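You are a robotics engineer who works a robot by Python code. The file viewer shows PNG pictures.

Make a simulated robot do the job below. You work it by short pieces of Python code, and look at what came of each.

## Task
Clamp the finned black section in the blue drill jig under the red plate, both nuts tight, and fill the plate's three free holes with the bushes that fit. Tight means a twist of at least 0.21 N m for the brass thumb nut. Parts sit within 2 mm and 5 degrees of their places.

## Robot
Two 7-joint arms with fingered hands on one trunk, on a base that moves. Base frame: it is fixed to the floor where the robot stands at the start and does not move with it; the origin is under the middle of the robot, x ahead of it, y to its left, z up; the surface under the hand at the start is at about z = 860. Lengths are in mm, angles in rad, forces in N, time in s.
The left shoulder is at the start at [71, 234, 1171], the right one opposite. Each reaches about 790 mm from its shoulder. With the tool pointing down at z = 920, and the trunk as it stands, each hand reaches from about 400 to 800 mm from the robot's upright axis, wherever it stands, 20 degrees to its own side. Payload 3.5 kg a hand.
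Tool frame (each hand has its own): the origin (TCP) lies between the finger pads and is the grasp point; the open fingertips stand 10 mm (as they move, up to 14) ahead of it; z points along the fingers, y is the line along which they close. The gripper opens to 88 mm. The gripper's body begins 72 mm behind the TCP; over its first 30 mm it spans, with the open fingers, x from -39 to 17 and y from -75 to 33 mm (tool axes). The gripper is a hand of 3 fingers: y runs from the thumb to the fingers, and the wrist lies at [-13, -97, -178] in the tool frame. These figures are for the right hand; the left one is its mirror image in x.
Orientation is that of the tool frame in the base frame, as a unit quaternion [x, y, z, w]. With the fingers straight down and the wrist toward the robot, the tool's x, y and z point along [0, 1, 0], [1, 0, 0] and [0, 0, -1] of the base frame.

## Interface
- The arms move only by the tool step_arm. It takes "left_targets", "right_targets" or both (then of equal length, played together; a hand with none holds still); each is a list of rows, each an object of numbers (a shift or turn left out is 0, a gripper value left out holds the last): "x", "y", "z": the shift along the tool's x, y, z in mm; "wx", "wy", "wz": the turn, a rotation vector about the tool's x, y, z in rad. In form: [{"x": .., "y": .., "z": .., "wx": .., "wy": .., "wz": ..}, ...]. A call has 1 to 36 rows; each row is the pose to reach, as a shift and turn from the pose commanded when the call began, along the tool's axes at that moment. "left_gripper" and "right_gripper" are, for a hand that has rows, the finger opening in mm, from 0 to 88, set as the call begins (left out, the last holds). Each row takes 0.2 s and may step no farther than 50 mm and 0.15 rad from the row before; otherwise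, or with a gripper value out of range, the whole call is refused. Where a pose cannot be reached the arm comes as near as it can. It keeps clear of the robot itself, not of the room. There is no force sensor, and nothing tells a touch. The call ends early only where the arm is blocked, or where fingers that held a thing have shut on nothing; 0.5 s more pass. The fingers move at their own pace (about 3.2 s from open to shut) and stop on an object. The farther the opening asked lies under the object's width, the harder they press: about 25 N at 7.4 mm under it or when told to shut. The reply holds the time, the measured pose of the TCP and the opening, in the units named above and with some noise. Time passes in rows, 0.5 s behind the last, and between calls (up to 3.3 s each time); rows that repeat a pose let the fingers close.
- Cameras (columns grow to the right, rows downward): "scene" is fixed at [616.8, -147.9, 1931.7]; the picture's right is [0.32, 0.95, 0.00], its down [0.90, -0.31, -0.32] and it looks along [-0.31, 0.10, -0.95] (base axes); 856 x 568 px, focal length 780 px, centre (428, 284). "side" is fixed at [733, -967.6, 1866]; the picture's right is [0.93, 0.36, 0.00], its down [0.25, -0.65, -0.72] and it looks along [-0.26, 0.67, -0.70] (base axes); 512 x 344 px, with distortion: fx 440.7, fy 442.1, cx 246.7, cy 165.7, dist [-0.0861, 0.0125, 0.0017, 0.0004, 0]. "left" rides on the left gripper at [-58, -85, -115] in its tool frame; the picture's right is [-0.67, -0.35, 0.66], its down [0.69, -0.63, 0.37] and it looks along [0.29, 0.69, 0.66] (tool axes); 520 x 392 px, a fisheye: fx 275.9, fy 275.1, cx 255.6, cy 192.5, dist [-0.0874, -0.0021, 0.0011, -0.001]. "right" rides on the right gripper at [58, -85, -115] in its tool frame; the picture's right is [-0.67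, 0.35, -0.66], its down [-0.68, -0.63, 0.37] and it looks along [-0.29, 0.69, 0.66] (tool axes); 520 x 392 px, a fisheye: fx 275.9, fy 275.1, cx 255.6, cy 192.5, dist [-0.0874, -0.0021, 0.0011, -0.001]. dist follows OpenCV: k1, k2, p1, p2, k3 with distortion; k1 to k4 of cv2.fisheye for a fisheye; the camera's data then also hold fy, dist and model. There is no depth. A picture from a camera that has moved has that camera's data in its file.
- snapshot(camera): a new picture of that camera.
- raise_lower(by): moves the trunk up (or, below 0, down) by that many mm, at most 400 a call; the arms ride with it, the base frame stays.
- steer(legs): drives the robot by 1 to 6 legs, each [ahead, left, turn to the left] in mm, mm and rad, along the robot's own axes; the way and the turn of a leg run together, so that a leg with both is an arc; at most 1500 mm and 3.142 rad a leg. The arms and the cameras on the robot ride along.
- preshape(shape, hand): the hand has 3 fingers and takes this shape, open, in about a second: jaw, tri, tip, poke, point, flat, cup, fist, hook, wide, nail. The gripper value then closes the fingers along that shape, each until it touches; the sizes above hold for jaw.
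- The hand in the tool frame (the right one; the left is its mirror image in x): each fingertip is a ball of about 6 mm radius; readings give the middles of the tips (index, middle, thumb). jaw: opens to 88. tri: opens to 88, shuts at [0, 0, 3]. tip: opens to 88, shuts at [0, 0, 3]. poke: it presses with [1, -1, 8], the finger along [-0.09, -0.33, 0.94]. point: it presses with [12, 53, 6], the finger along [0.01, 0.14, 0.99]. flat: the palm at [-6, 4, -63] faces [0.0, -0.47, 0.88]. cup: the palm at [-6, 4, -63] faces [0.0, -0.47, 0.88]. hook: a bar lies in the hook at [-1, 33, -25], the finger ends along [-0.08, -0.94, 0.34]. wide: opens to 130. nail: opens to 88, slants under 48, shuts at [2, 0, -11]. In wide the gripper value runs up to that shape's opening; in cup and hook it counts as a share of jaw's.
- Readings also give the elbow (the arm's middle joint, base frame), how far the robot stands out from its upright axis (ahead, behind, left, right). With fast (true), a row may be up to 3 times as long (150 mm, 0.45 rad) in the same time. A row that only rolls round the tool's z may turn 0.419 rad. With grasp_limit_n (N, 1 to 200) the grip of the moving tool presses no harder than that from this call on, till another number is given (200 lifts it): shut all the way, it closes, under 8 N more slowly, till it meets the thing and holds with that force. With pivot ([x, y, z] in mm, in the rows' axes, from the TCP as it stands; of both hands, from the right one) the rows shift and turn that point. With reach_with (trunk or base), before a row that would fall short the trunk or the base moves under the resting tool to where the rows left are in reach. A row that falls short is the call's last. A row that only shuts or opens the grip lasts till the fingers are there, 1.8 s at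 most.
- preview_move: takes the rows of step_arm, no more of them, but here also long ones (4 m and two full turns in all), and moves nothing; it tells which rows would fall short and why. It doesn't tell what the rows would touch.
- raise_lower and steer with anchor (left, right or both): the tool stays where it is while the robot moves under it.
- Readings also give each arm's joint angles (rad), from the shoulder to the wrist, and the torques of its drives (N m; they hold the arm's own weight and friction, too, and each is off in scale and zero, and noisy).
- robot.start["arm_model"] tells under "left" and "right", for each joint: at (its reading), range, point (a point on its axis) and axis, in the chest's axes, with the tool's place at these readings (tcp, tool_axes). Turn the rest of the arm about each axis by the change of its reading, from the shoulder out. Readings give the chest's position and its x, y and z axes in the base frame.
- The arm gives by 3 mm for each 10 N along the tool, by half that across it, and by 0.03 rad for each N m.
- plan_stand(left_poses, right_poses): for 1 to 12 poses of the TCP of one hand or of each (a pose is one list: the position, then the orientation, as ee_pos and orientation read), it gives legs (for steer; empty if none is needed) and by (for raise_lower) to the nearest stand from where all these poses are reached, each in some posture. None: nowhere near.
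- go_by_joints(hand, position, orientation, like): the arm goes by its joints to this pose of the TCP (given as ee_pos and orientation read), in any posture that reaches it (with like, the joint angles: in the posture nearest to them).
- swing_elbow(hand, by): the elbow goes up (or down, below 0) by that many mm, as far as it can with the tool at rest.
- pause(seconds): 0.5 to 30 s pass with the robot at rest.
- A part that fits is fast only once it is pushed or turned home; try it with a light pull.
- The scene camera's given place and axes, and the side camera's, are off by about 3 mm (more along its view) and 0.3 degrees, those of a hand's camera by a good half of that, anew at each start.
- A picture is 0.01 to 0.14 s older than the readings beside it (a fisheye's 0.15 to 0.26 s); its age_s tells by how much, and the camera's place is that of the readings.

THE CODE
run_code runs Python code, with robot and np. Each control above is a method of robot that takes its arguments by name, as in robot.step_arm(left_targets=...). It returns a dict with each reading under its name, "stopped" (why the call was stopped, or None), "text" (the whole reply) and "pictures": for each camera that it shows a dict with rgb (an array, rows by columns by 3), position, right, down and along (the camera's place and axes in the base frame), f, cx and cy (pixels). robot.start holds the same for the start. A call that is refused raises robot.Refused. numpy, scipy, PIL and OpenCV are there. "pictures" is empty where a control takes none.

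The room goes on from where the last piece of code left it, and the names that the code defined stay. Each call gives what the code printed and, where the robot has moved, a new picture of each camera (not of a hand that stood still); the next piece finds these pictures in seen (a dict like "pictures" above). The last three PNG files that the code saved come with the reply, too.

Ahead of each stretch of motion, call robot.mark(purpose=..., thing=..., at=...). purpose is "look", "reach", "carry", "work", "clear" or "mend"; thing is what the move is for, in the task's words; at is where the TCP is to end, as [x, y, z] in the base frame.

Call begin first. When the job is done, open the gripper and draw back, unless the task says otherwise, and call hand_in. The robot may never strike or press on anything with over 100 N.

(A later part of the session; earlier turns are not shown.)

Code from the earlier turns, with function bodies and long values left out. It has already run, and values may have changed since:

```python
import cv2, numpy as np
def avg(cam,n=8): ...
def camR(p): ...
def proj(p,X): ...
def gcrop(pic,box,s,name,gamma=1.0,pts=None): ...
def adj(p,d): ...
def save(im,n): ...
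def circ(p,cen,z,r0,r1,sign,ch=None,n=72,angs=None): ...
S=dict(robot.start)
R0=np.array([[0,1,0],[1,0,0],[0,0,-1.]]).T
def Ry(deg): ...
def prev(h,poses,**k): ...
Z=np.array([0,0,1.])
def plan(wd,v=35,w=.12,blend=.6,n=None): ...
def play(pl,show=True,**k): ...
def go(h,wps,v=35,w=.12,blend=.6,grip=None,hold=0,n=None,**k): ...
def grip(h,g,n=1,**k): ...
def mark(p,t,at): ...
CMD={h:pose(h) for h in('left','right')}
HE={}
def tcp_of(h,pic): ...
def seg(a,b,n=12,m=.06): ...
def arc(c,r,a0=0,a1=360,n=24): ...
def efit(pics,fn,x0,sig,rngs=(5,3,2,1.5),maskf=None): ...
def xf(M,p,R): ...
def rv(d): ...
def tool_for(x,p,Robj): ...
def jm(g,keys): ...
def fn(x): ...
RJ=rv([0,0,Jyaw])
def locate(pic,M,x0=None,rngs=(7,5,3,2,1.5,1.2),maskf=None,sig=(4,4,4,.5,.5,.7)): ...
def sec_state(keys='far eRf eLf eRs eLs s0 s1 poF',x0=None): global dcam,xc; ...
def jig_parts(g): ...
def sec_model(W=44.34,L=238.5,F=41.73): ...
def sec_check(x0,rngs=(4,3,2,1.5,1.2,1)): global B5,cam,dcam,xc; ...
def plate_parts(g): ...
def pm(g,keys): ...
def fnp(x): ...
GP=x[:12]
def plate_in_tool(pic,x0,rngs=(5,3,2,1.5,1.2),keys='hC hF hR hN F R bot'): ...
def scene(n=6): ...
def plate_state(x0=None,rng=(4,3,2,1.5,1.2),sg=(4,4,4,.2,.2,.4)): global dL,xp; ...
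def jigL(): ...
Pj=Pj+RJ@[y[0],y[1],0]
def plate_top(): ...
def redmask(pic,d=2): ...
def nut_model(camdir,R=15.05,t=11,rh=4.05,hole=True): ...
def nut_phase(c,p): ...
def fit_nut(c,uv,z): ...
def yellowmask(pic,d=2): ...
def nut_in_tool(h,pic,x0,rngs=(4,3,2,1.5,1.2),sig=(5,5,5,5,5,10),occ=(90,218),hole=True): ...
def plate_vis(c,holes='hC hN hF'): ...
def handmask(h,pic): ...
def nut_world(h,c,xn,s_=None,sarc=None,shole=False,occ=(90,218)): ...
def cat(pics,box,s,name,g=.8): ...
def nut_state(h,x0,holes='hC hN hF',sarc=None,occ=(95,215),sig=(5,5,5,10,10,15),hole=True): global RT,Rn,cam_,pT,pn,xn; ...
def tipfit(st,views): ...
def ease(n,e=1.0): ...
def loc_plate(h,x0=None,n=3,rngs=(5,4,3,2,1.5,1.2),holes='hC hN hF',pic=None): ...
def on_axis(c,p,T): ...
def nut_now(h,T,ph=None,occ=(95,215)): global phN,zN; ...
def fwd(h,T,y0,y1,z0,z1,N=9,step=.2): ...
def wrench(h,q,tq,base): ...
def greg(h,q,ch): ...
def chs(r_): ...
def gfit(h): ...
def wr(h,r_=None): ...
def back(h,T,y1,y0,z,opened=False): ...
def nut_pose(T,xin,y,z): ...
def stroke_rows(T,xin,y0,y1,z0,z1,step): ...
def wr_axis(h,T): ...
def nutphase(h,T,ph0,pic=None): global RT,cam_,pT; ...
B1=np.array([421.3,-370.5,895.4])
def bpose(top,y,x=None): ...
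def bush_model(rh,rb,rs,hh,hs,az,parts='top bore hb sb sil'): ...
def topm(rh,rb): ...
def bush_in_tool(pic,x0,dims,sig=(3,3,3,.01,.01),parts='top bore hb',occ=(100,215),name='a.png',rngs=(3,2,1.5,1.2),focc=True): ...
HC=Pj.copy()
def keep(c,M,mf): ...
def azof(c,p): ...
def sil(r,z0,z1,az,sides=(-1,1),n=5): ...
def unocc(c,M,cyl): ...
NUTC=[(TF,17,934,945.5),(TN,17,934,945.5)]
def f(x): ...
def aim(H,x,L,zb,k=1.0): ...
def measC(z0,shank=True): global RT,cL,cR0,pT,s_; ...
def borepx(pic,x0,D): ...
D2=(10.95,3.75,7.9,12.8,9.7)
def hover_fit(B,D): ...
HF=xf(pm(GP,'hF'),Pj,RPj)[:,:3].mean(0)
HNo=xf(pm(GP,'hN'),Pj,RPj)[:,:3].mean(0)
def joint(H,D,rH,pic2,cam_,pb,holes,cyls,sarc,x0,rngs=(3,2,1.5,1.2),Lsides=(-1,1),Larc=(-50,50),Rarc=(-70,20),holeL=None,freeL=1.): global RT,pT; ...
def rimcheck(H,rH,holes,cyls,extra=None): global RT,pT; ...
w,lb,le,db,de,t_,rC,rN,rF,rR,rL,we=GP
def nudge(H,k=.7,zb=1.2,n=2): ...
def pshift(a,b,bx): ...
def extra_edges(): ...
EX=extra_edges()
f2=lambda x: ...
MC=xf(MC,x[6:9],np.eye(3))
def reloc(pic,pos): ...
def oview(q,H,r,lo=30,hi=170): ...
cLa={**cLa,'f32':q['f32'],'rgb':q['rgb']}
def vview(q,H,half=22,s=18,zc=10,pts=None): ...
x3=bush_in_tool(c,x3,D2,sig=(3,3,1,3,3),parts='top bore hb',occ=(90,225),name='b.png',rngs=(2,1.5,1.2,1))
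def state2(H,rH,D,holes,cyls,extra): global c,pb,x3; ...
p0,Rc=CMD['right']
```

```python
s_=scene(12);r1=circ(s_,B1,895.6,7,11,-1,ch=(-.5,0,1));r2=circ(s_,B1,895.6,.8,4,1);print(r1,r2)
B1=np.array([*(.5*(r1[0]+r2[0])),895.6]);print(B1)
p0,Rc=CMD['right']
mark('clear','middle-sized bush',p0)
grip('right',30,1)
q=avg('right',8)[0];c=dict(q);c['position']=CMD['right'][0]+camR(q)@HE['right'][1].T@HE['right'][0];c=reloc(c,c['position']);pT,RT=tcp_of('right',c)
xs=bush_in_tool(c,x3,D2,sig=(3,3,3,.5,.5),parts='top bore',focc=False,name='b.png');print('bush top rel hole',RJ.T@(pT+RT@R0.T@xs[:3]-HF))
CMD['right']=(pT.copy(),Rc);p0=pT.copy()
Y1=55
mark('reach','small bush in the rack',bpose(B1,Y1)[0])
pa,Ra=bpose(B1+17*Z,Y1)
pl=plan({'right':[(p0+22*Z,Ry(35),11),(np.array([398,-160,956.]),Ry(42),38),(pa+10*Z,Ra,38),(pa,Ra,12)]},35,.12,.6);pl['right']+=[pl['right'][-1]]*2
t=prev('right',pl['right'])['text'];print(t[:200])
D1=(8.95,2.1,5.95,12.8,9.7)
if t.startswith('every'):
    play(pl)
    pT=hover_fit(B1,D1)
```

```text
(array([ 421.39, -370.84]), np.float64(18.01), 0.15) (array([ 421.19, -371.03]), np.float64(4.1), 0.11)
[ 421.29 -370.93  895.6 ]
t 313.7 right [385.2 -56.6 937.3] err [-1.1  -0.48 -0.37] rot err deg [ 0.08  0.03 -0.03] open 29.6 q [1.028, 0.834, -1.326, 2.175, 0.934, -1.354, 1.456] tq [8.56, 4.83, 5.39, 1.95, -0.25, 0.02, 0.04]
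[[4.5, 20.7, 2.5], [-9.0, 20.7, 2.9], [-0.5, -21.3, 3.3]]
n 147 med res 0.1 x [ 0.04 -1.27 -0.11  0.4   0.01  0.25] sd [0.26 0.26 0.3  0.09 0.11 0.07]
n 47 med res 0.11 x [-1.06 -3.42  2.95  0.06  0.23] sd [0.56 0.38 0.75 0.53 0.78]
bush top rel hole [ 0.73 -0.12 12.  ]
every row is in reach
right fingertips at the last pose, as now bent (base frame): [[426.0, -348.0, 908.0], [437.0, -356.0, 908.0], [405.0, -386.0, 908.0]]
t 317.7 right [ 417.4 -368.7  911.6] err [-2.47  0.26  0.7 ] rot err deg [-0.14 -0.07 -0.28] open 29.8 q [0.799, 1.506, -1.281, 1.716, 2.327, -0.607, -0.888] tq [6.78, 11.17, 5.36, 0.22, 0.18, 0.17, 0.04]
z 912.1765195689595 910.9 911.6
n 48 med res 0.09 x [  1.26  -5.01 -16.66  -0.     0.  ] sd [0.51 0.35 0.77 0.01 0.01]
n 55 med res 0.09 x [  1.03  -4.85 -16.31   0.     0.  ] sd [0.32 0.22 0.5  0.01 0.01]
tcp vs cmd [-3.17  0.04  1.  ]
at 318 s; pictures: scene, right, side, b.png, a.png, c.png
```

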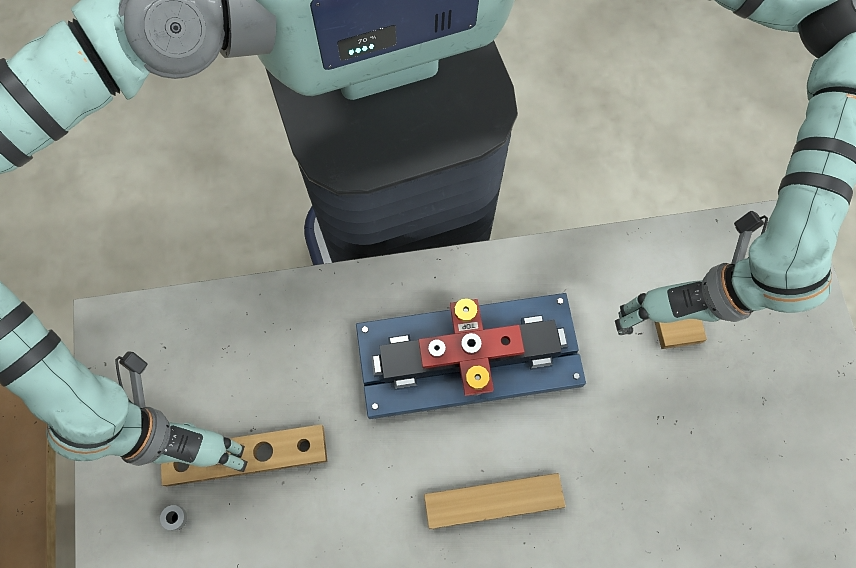

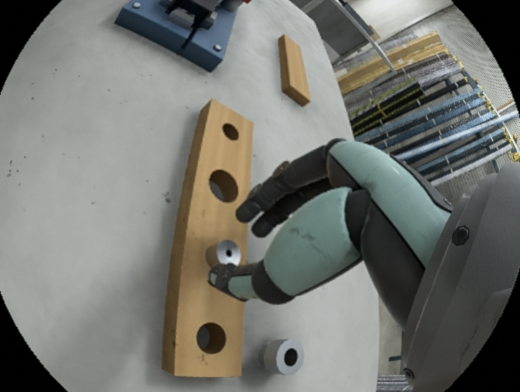

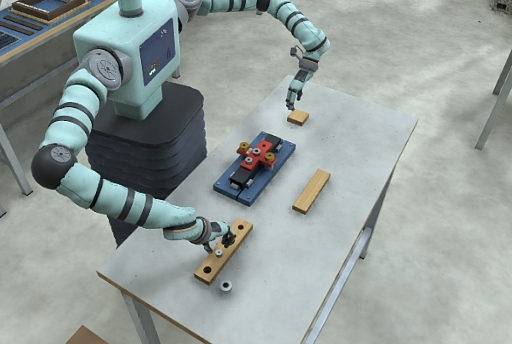

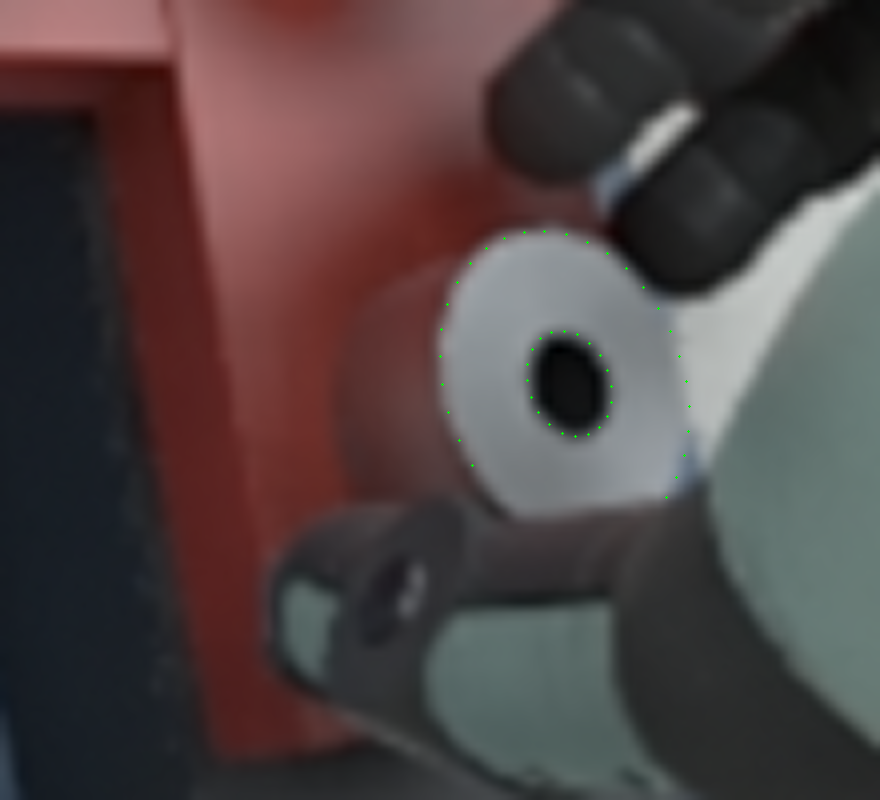

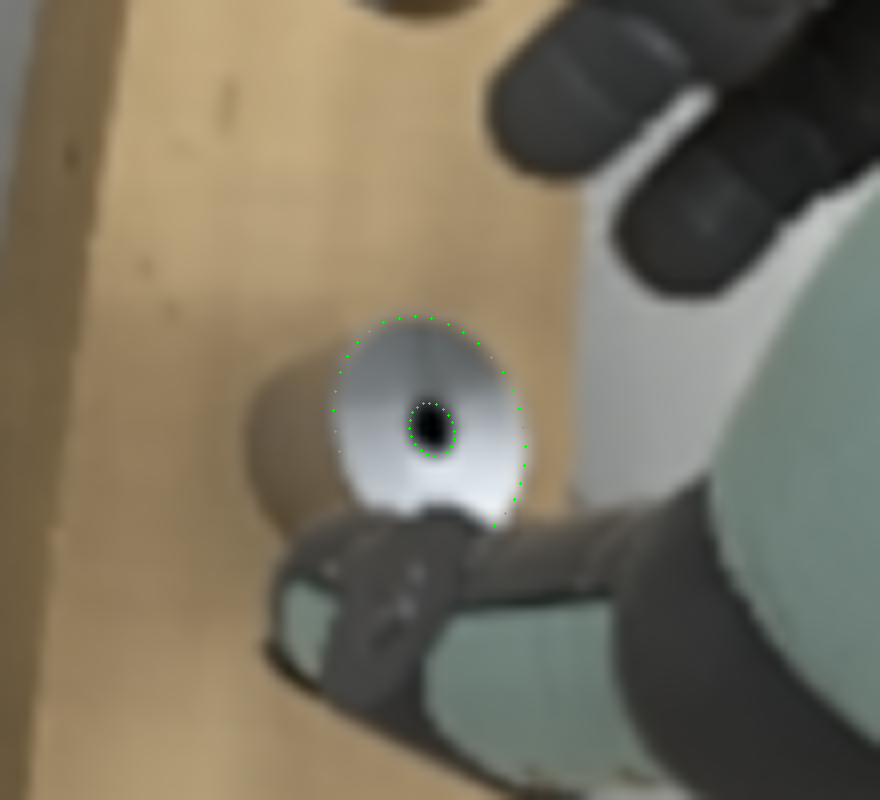

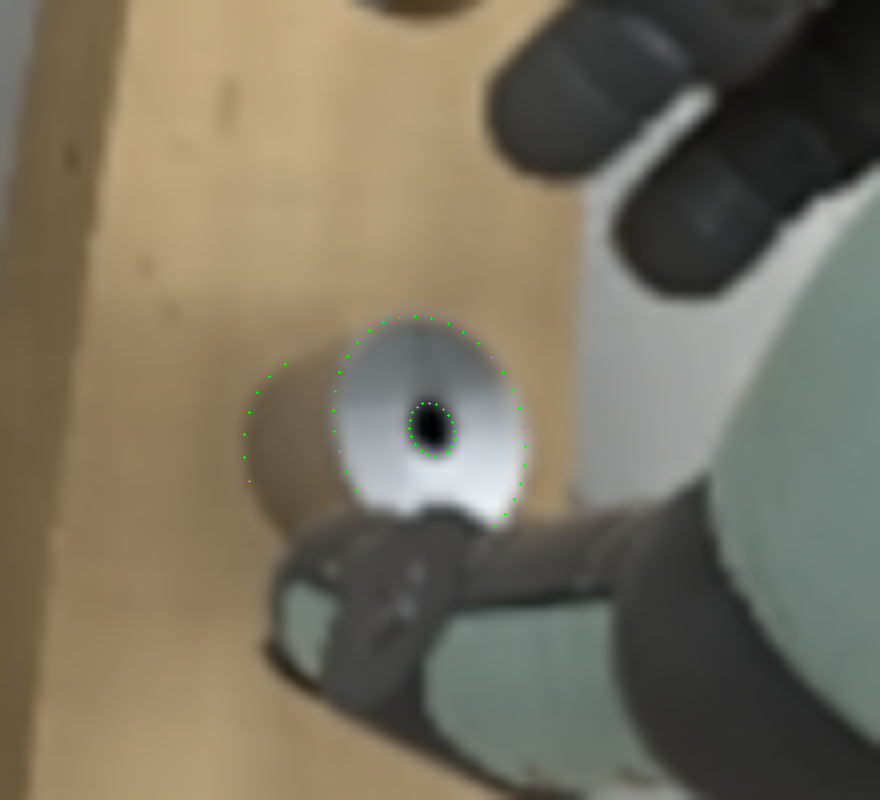

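```python
xb=np.array([-1.1,-2.4,1.8,0,0,0])
CMD['right']=(pT.copy(),CMD['right'][1])
go('right',[bpose(B1,Y1)],v=10,hold=2)
pic0=avg('right',12)[0]
x0=bush_in_tool(pic0,xb,D1,sig=(3,3,.8,.01,.01),parts='top bore hb',focc=False,rngs=(4,3,2,1.5,1.2));print(tcp_of('right',pic0)[0]-CMD['right'][0])
```

```text
t 319.2 right [ 422.4 -368.7  893. ] err [ 2.44 -0.05 -0.8 ] rot err deg [-0.14 -0.07 -0.28] open 29.8 q [0.768, 1.461, -1.274, 1.667, 2.327, -0.597, -0.923] tq [6.98, 12.1, 5.34, 0.21, 0.14, 0.16, 0.03]
n 54 med res 0.1 x [-1.9  -2.94  2.01  0.    0.  ] sd [0.32 0.21 0.42 0.01 0.01]
[-1.8  -0.97  0.28]
at 319 s; pictures: scene, right, side, a.png
```

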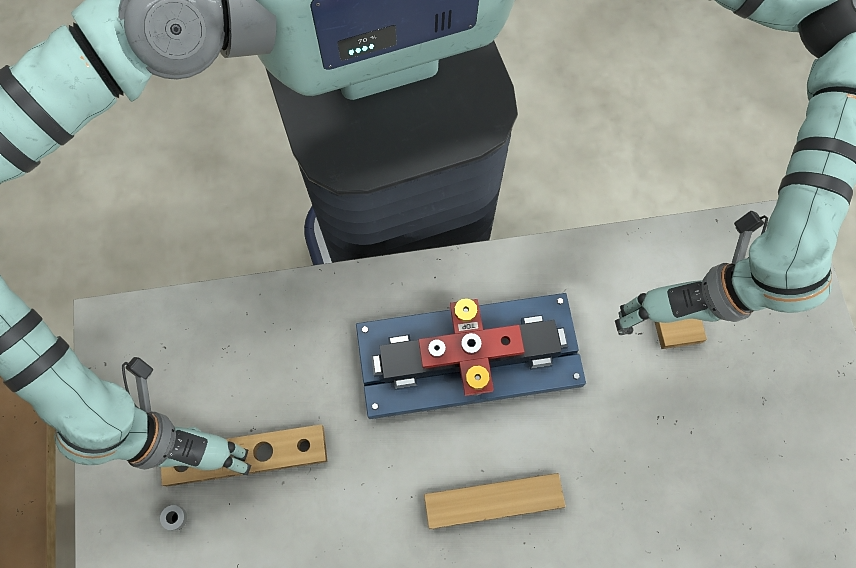

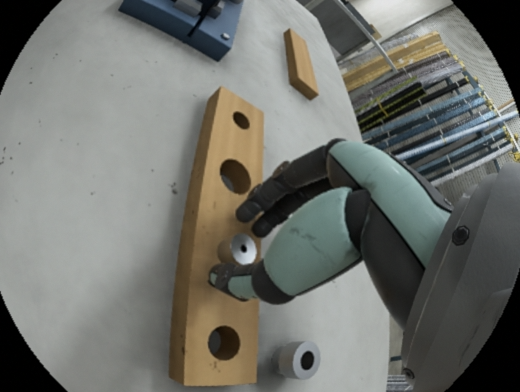

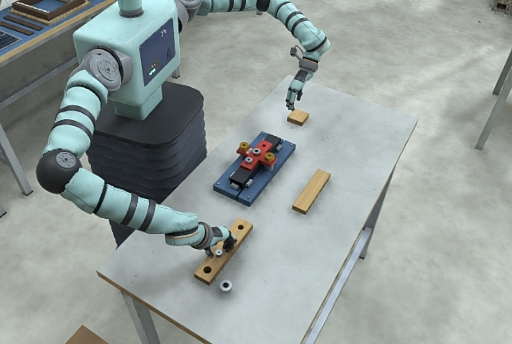

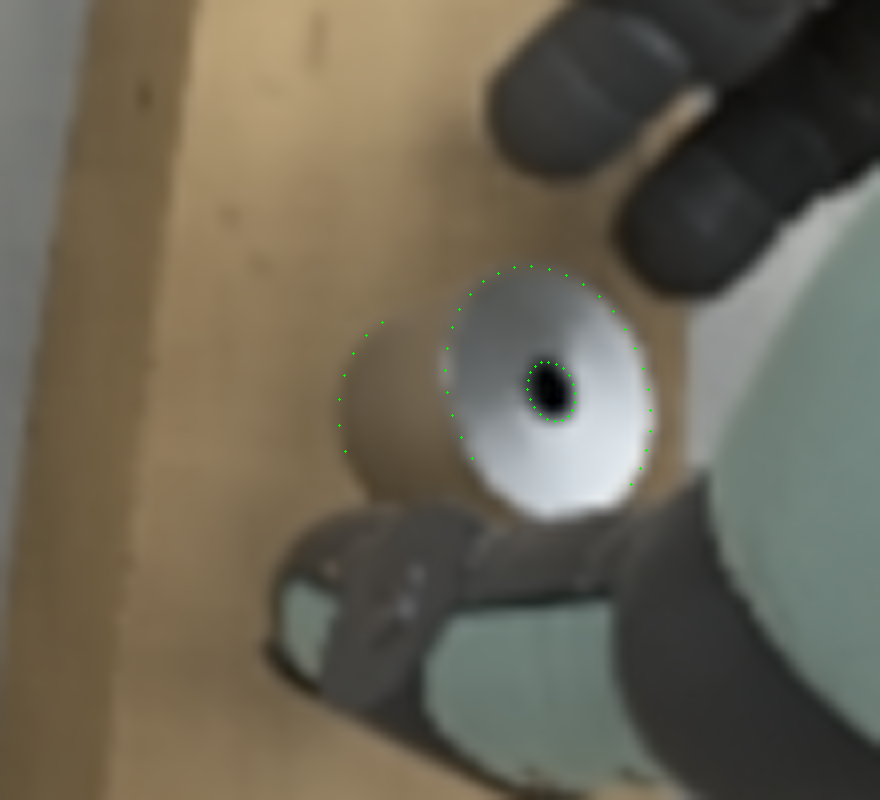

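```python
xb=np.array([-.8,-2.2,1.9,0,0,0])
CMD['right']=(B1-CMD['right'][1]@R0.T@x0[:3],CMD['right'][1])
play({'right':[bpose(B1,Y1)]*7},right_gripper=0,grasp_limit_n=6);print(S['right_fingertips'])
pic1=avg('right',10)[0]
x1=bush_in_tool(pic1,xb,D1,sig=(3,3,.5,3,3),parts='top bore hb',occ=(80,235));print(wr('right')[0])
gcrop(pic1,(175,200,285,300),8,'b.png',.7)
```

```text
t 320.9 right [ 421.3 -369.1  892.8] err [ 1.35 -0.09 -0.9 ] rot err deg [-0.14 -0.07 -0.28] open 12.6 q [0.766, 1.463, -1.271, 1.667, 2.33, -0.599, -0.929] tq [6.78, 11.74, 5.36, 0.04, 0.23, 0.19, 0.03]
[[5.2, 9.9, 2.6], [-9.9, 13.1, 2.5], [1.3, -12.1, 1.4]]
n 38 med res 0.12 x [ 0.95 -2.98  1.96  0.33  1.12] sd [0.35 0.23 0.46 0.63 1.34]
[-0.72 -0.07  0.54  0.01 -0.02 -0.03]
at 321 s; pictures: scene, right, side, a.png, b.png
```

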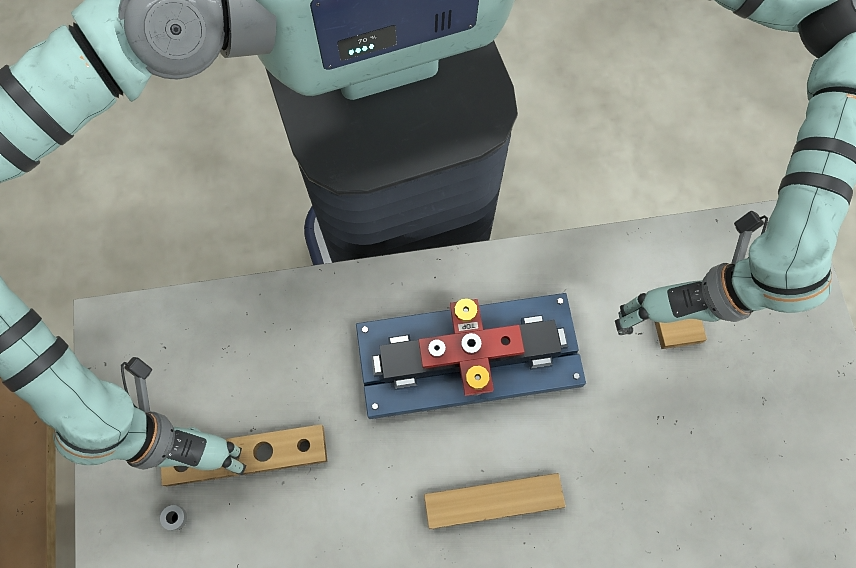

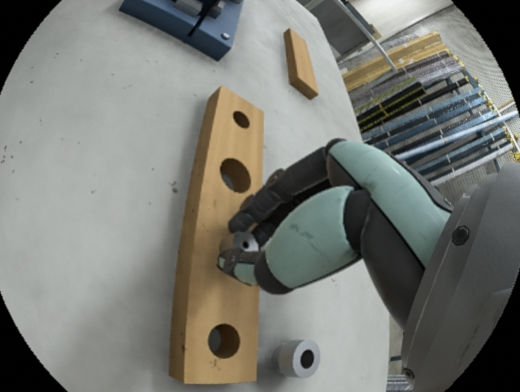

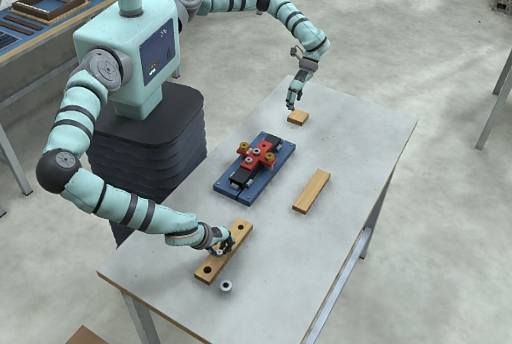

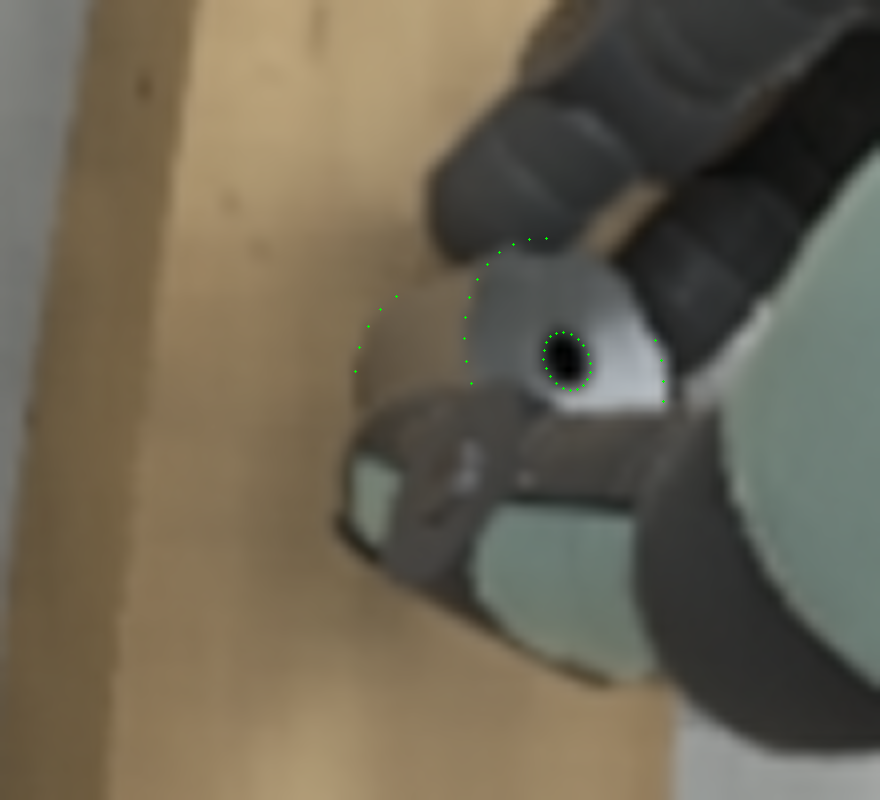

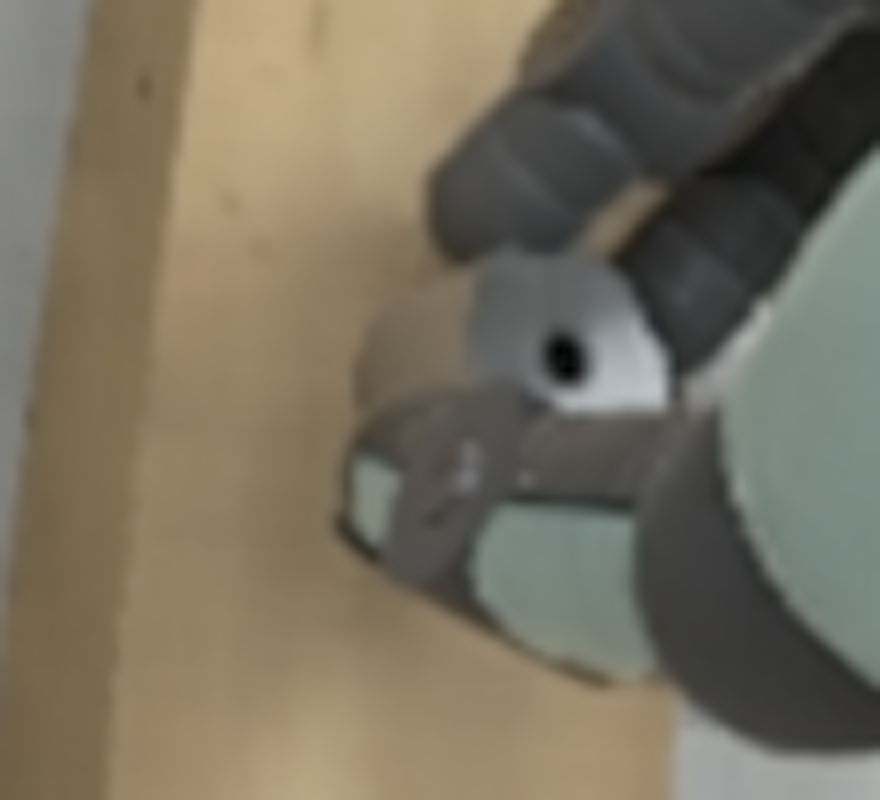

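```python
xh=np.array([.6,-3.0,1.9,0,0,0])
mark('carry','small bush into the left hole',bpose(HNo+12.6*Z,Y1,xh)[0])
q=avg('left',20)[0];cLempty={**cLa,'f32':q['f32'],'rgb':q['rgb']}
p0=CMD['right'][0];pa,Ra=bpose(HNo+28.5*Z,Y1,xh)
go('right',[(p0+14*Z,Ra,6),(p0+30*Z,Ra,16),(np.array([402,-170,975.]),Ra,36),(pa+20*Z,Ra,32),(pa,Ra,8)],hold=2)
pic2=avg('right',12)[0]
x2=bush_in_tool(pic2,xh,D1,sig=(3,3,.4,3,3),parts='top bore hb sb',occ=(80,235));print(S['right_fingertips'])
cam_,d_,pT,RT=loc_plate('right',holes='',pic=pic2)
Rb=RT@R0.T;pb=pT+Rb@x2[:3];RB=Rb@rv([x2[3],x2[4],0]);print('top',RJ.T@(pb-HNo),'bottom',RJ.T@(pb-22.5*RB[:,2]-HNo))
q=avg('left',20)[0];cLa={**cLa,'f32':q['f32'],'rgb':q['rgb']}
c_=proj(cLa,HNo+10*Z)[0].astype(int);box=(c_[0]-45,c_[1]-40,c_[0]+45,c_[1]+40)
save(vview(cLa,HNo,pts=[-9,-6.18,0,6.18,9]),'b.png')
s_=scene(8);c_=proj(s_,pb)[0].astype(int);gcrop(s_,(c_[0]-35,c_[1]-30,c_[0]+35,c_[1]+30),10,'c.png',.8,proj(s_,xf(topm(9,2.1),pb,RB)[:,:3]))
```

```text
t 326.2 right [402.4  31.7 953.8] err [ 1.67 -0.14 -1.36] rot err deg [ 0.21  0.29 -0.17] open 13.1 q [1.276, 0.661, -1.424, 1.943, 1.117, -1.045, 1.07] tq [9.62, 4.41, 6.11, 1.15, -0.19, 0.23, 0.03]
n 45 med res 0.11 x [ 0.49 -3.07  1.87 -0.25  2.09] sd [0.28 0.18 0.37 0.29 0.75]
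[[5.2, 9.9, 2.6], [-8.9, 12.1, 1.9], [0.8, -12.2, 2.3]]
n 43 med res 0.02 x [ 2.35  0.12 -1.39  0.09 -0.08 -0.02] sd [0.58 0.52 0.44 0.19 0.23 0.08]
tcp [403.25  32.1  953.95] vs cmd [ 2.52  0.27 -1.21] [ 0.23  0.14 -0.18]
top [ 2.45  0.57 27.25] bottom [ 2.12 -0.14  4.77]
at 326 s; pictures: scene, right, side, a.png, b.png, c.png
```

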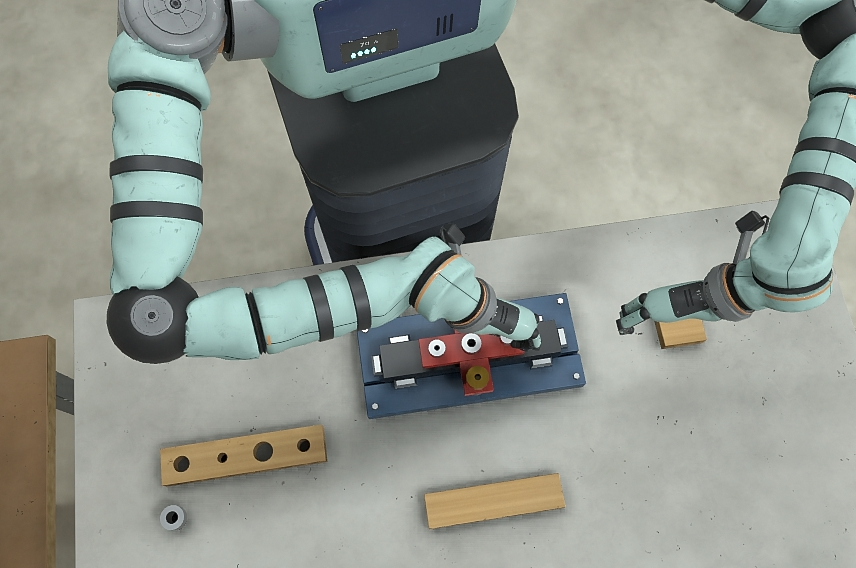

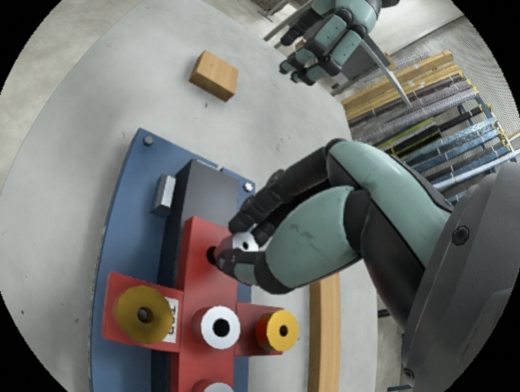

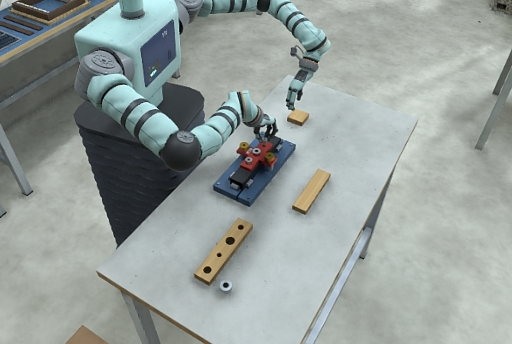

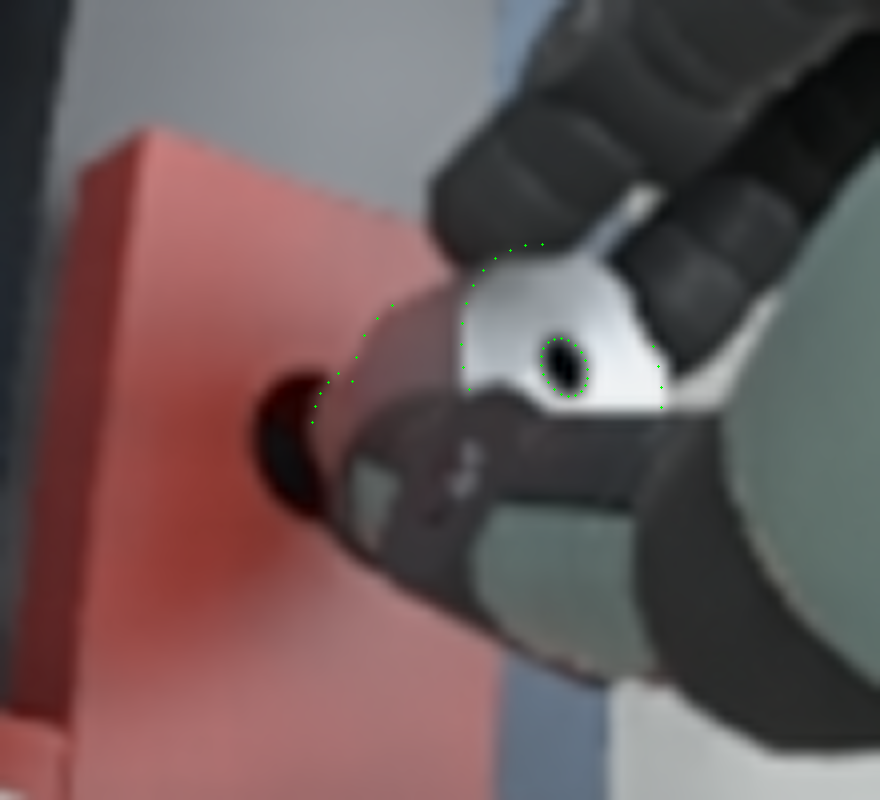

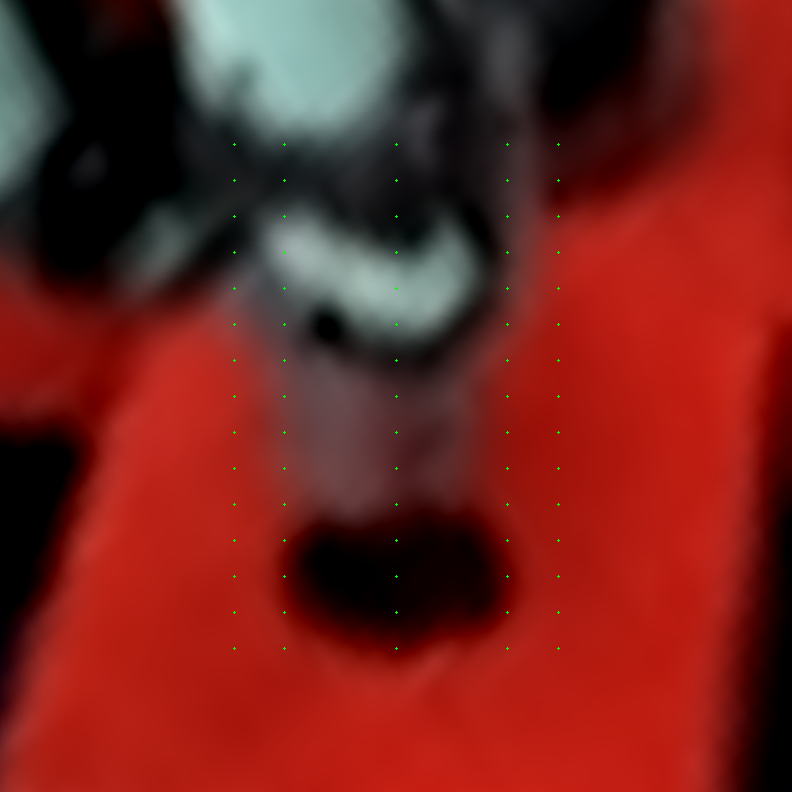

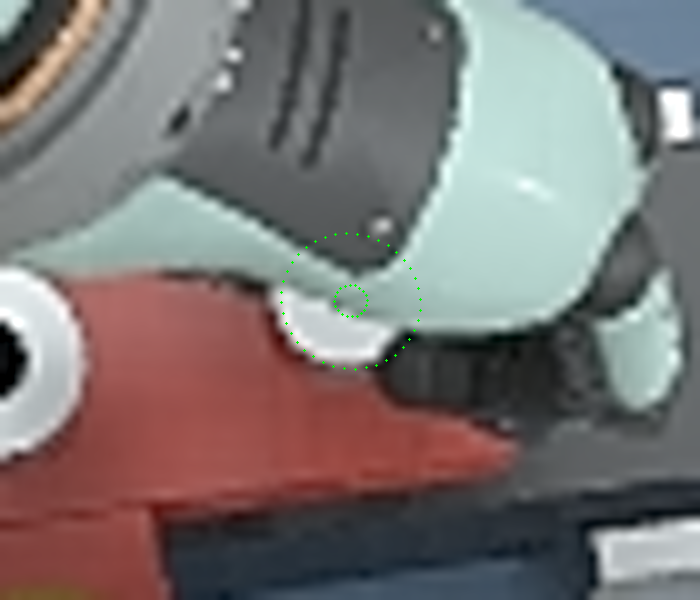

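```python
EXN=xf(np.vstack([seg((-w,lb,0),(w-14,lb,0),10,.1),seg((-w,lb,0),(-w,we,0),14,.1),seg((-le,we,0),(-w,we,0),12,.1),seg((-le,-we,0),(-le,we,0),12,.1),seg((-w,-we,0),(-w,-50,0),8,.1),seg((w,-we,0),(w,-45,0),8,.15)]),Pj,RJ)
EXN=unocc(cam_,EXN,NUTC)
def jointN(picR,pos,x0,rngs=(3,2,1.5,1.2,1),edgesL=True):
    global pT,RT,cRN
    cR0=dict(picR);cR0['position']=pos;aR=azof(cR0,HNo);aL=azof(cLa,HNo);H=HNo
    PL=unocc(cLa,keep(cLa,plate_vis(cLa,''),redmask(cLa)),NUTC+[(H,24,940,990),(HC,15,929,942),(HF,13,929,942)])
    def f(x):
        b=H+RJ@x[:3];R=RJ@rv([x[3],x[4],0])@RJ.T
        a=adj(cR0,np.r_[x[5:8],np.radians(x[8:11])]);l=adj(cLa,np.r_[x[11:14],0,0,0]);bi=x[14];L=x[15]
        mR=np.vstack([arc((0,0,L),8.95,aR-65,aR-10,8),arc((0,0,L),2.1,0,360,12),arc((0,0,L),8.95,aR+150,aR+180,4),arc((0,0,L-12.8),8.95,aR-80,aR-25,6),arc((0,0,0),5.95+bi,aR-55,aR+30,12)])
        mL=np.vstack([arc((0,0,0),5.95+bi,aL-45,aL+45,8),sil(5.95,2,7,aL)])
        return [(a,np.vstack([EXN,MC,arc(H,6.25-bi,aR-85,aR+60,18),xf(mR,b,R)])),(l,np.vstack([PL,arc(H,6.25-bi,aL-100,aL+100,16),xf(mL,b,R)])),(s_,xf(arc((0,0,L),9,-100,5,8),b,R))]
    x=efit(None,f,list(x0)+[0]*9+[.1,22.5],[2,2,2,3,3,3,3,3,.15,.15,.15,.3,.3,.3,.15,.4],rngs)
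    (a,Ma),(l,Mb)=f(x)[:2];pT,RT=tcp_of('right',a);cRN=a
    top=H+RJ@(x[:3]+x[15]*rv([x[3],x[4],0])[:,2]);print('tcp',pT,pT-CMD['right'][0],'top in tool',R0@RT.T@(top-pT))
    gcrop(a,(100,200,300,392),5,'a.png',.8,proj(a,Ma[:,:3]));gcrop(l,box,9,'b.png',.8,proj(l,Mb[:,:3]));save(oview(a,H,6.25,10,150),'c.png');return x
x=jointN(pic2,cam_['position'],[1.6,-.3,5,-1,1])
```

```text
n 264 med res 0.1 x [ 1.29 -0.74  6.06 -2.37  0.95  0.16 -1.21  0.35  0.39 -0.02  0.41  0.09  0.05 -0.12  0.05 22.46] sd [0.11 0.19 0.17 0.68 0.42 0.27 0.35 0.23 0.11 0.12 0.08 0.08 0.25 0.18 0.05 0.21]
tcp [403.02  32.19 954.39] [ 2.29  0.35 -0.76] top in tool [-0.13 -2.73  2.68]
at 326 s; pictures: a.png, b.png, c.png
```

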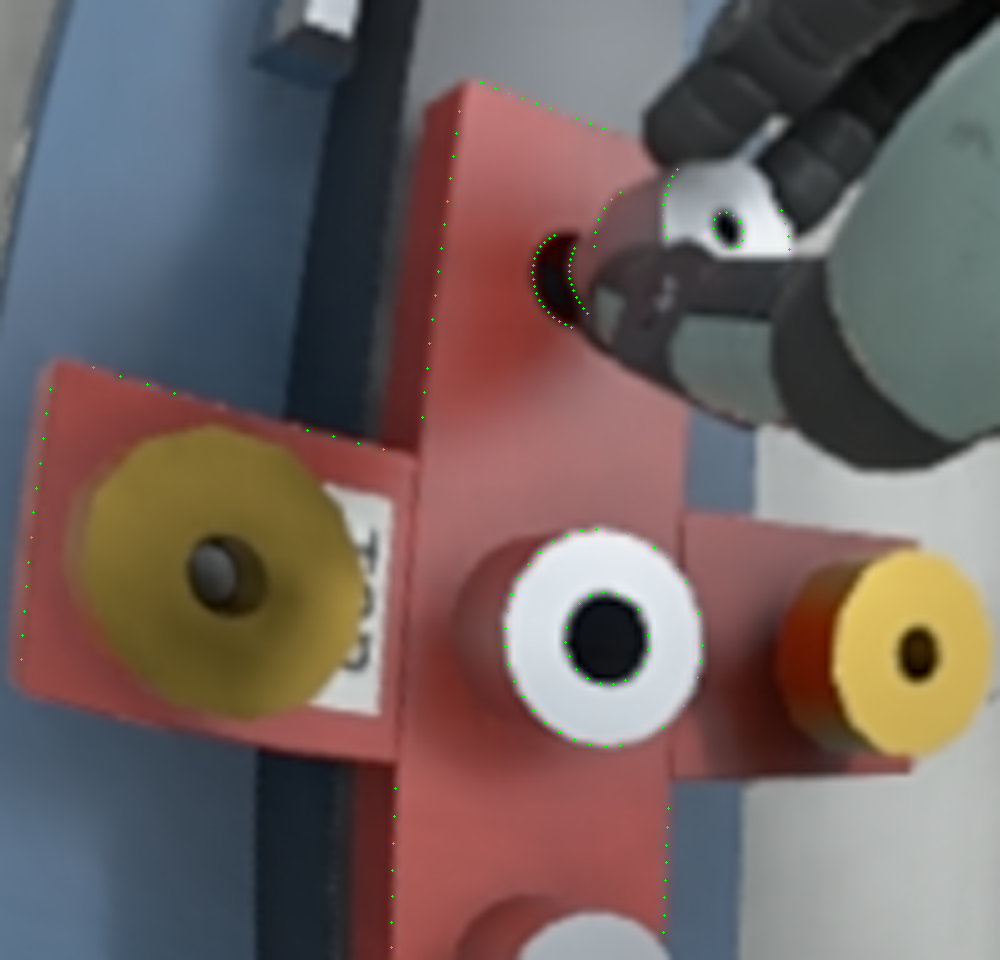

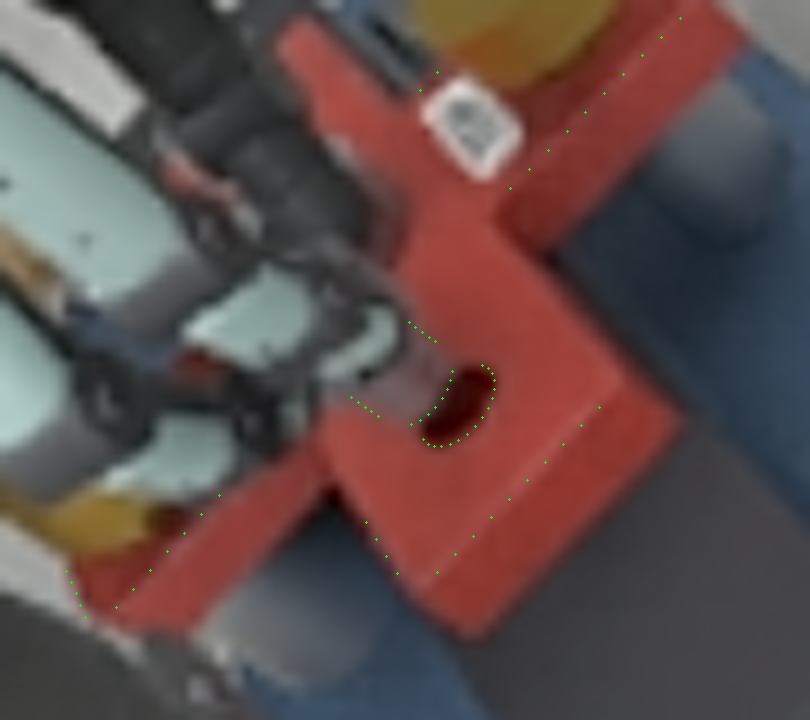

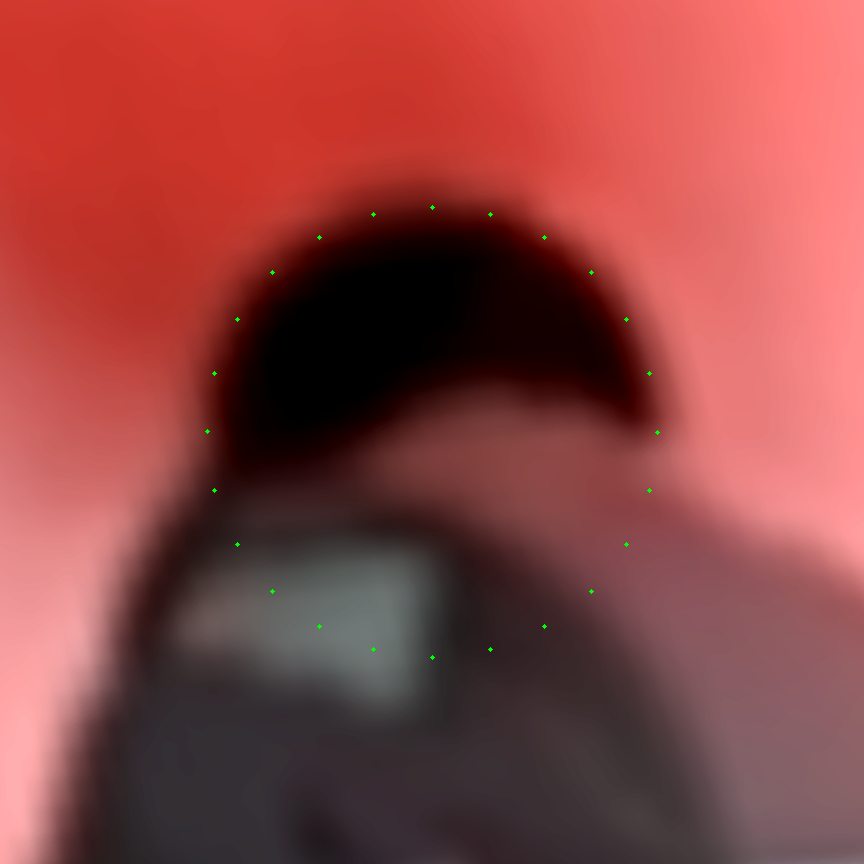

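```python
xN=x.copy()
bt=RT.T@(HNo+RJ@x[:3]-pT)
MN=np.vstack([EXN,MC])
# reference localisation with the marks only, so later pictures compare like with like
cref=locate(cRN,MN,None,(2,1.5,1.2),sig=(2,2,2,.03,.03,.03))[0];pr,Rr_=tcp_of('right',cref);btr=Rr_.T@(HNo+RJ@x[:3]-pr);print(pr-pT)
CMD['right']=(pT.copy(),CMD['right'][1]);p0,Rc=CMD['right']
e=RJ@np.array([x[0],x[1],0])
play({'right':[(p0-e-d*Z,Rc) for d in (2.0,3.6,4.0,4.0,4.0)]})
def chkN():
    global c,pT,RT,cLa,s_
    q=avg('right',12)[0];c={**cref,'f32':q['f32'],'rgb':q['rgb'],'position':cref['position']+CMD['right'][0]-pr}
    c=locate(c,MN,None,(4,3,2,1.5,1.2),sig=(2,2,2,.15,.15,.15))[0];pT,RT=tcp_of('right',c)
    b=RJ.T@(pT+RT@btr-HNo);print('rigid bottom',b,'tcp vs cmd',pT-CMD['right'][0],wr('right')[0][:3],S['right_fingertips'])
    print('bore shift px',pshift(cref,c,(238,238,253,251)))
    q=avg('left',20)[0];cLa={**cLa,'f32':q['f32'],'rgb':q['rgb']};s_=scene(8)
    save(oview(c,HNo,6.25,10,150),'a.png');save(vview(cLa,HNo,half=14,s=28,zc=4,pts=[-6.25,0,6.25]),'b.png');gcrop(c,(175,200,285,300),8,'c.png',.7);return b
b=chkN()
```

```text
n 119 med res 0.1 x [-0.05  0.01  0.05 -0.   -0.    0.01] sd [0.09 0.1  0.12 0.03 0.03 0.04]
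[-0.06  0.03  0.05]
t 327.3 right [402.2  31.7 949.7] err [ 0.32 -1.45 -0.69] rot err deg [ 0.21  0.29 -0.17] open 13.1 q [1.267, 0.656, -1.428, 1.941, 1.105, -1.044, 1.073] tq [9.73, 3.82, 6.2, 1.3, -0.16, 0.18, 0.03]
n 118 med res 0.1 x [ 0.38 -1.6  -0.05  0.04 -0.03  0.08] sd [0.28 0.29 0.23 0.09 0.13 0.07]
rigid bottom [ 0.7  -1.3   2.04] tcp vs cmd [ 0.39 -1.39  0.03] [-0.27 -0.73  0.59] [[5.2, 9.9, 2.6], [-8.9, 12.1, 1.9], [0.8, -12.2, 2.3]]
bore shift px (array([-0.01, -0.01], dtype=float32), 1.0)
at 327 s; pictures: scene, right, side, a.png, b.png, c.png
```

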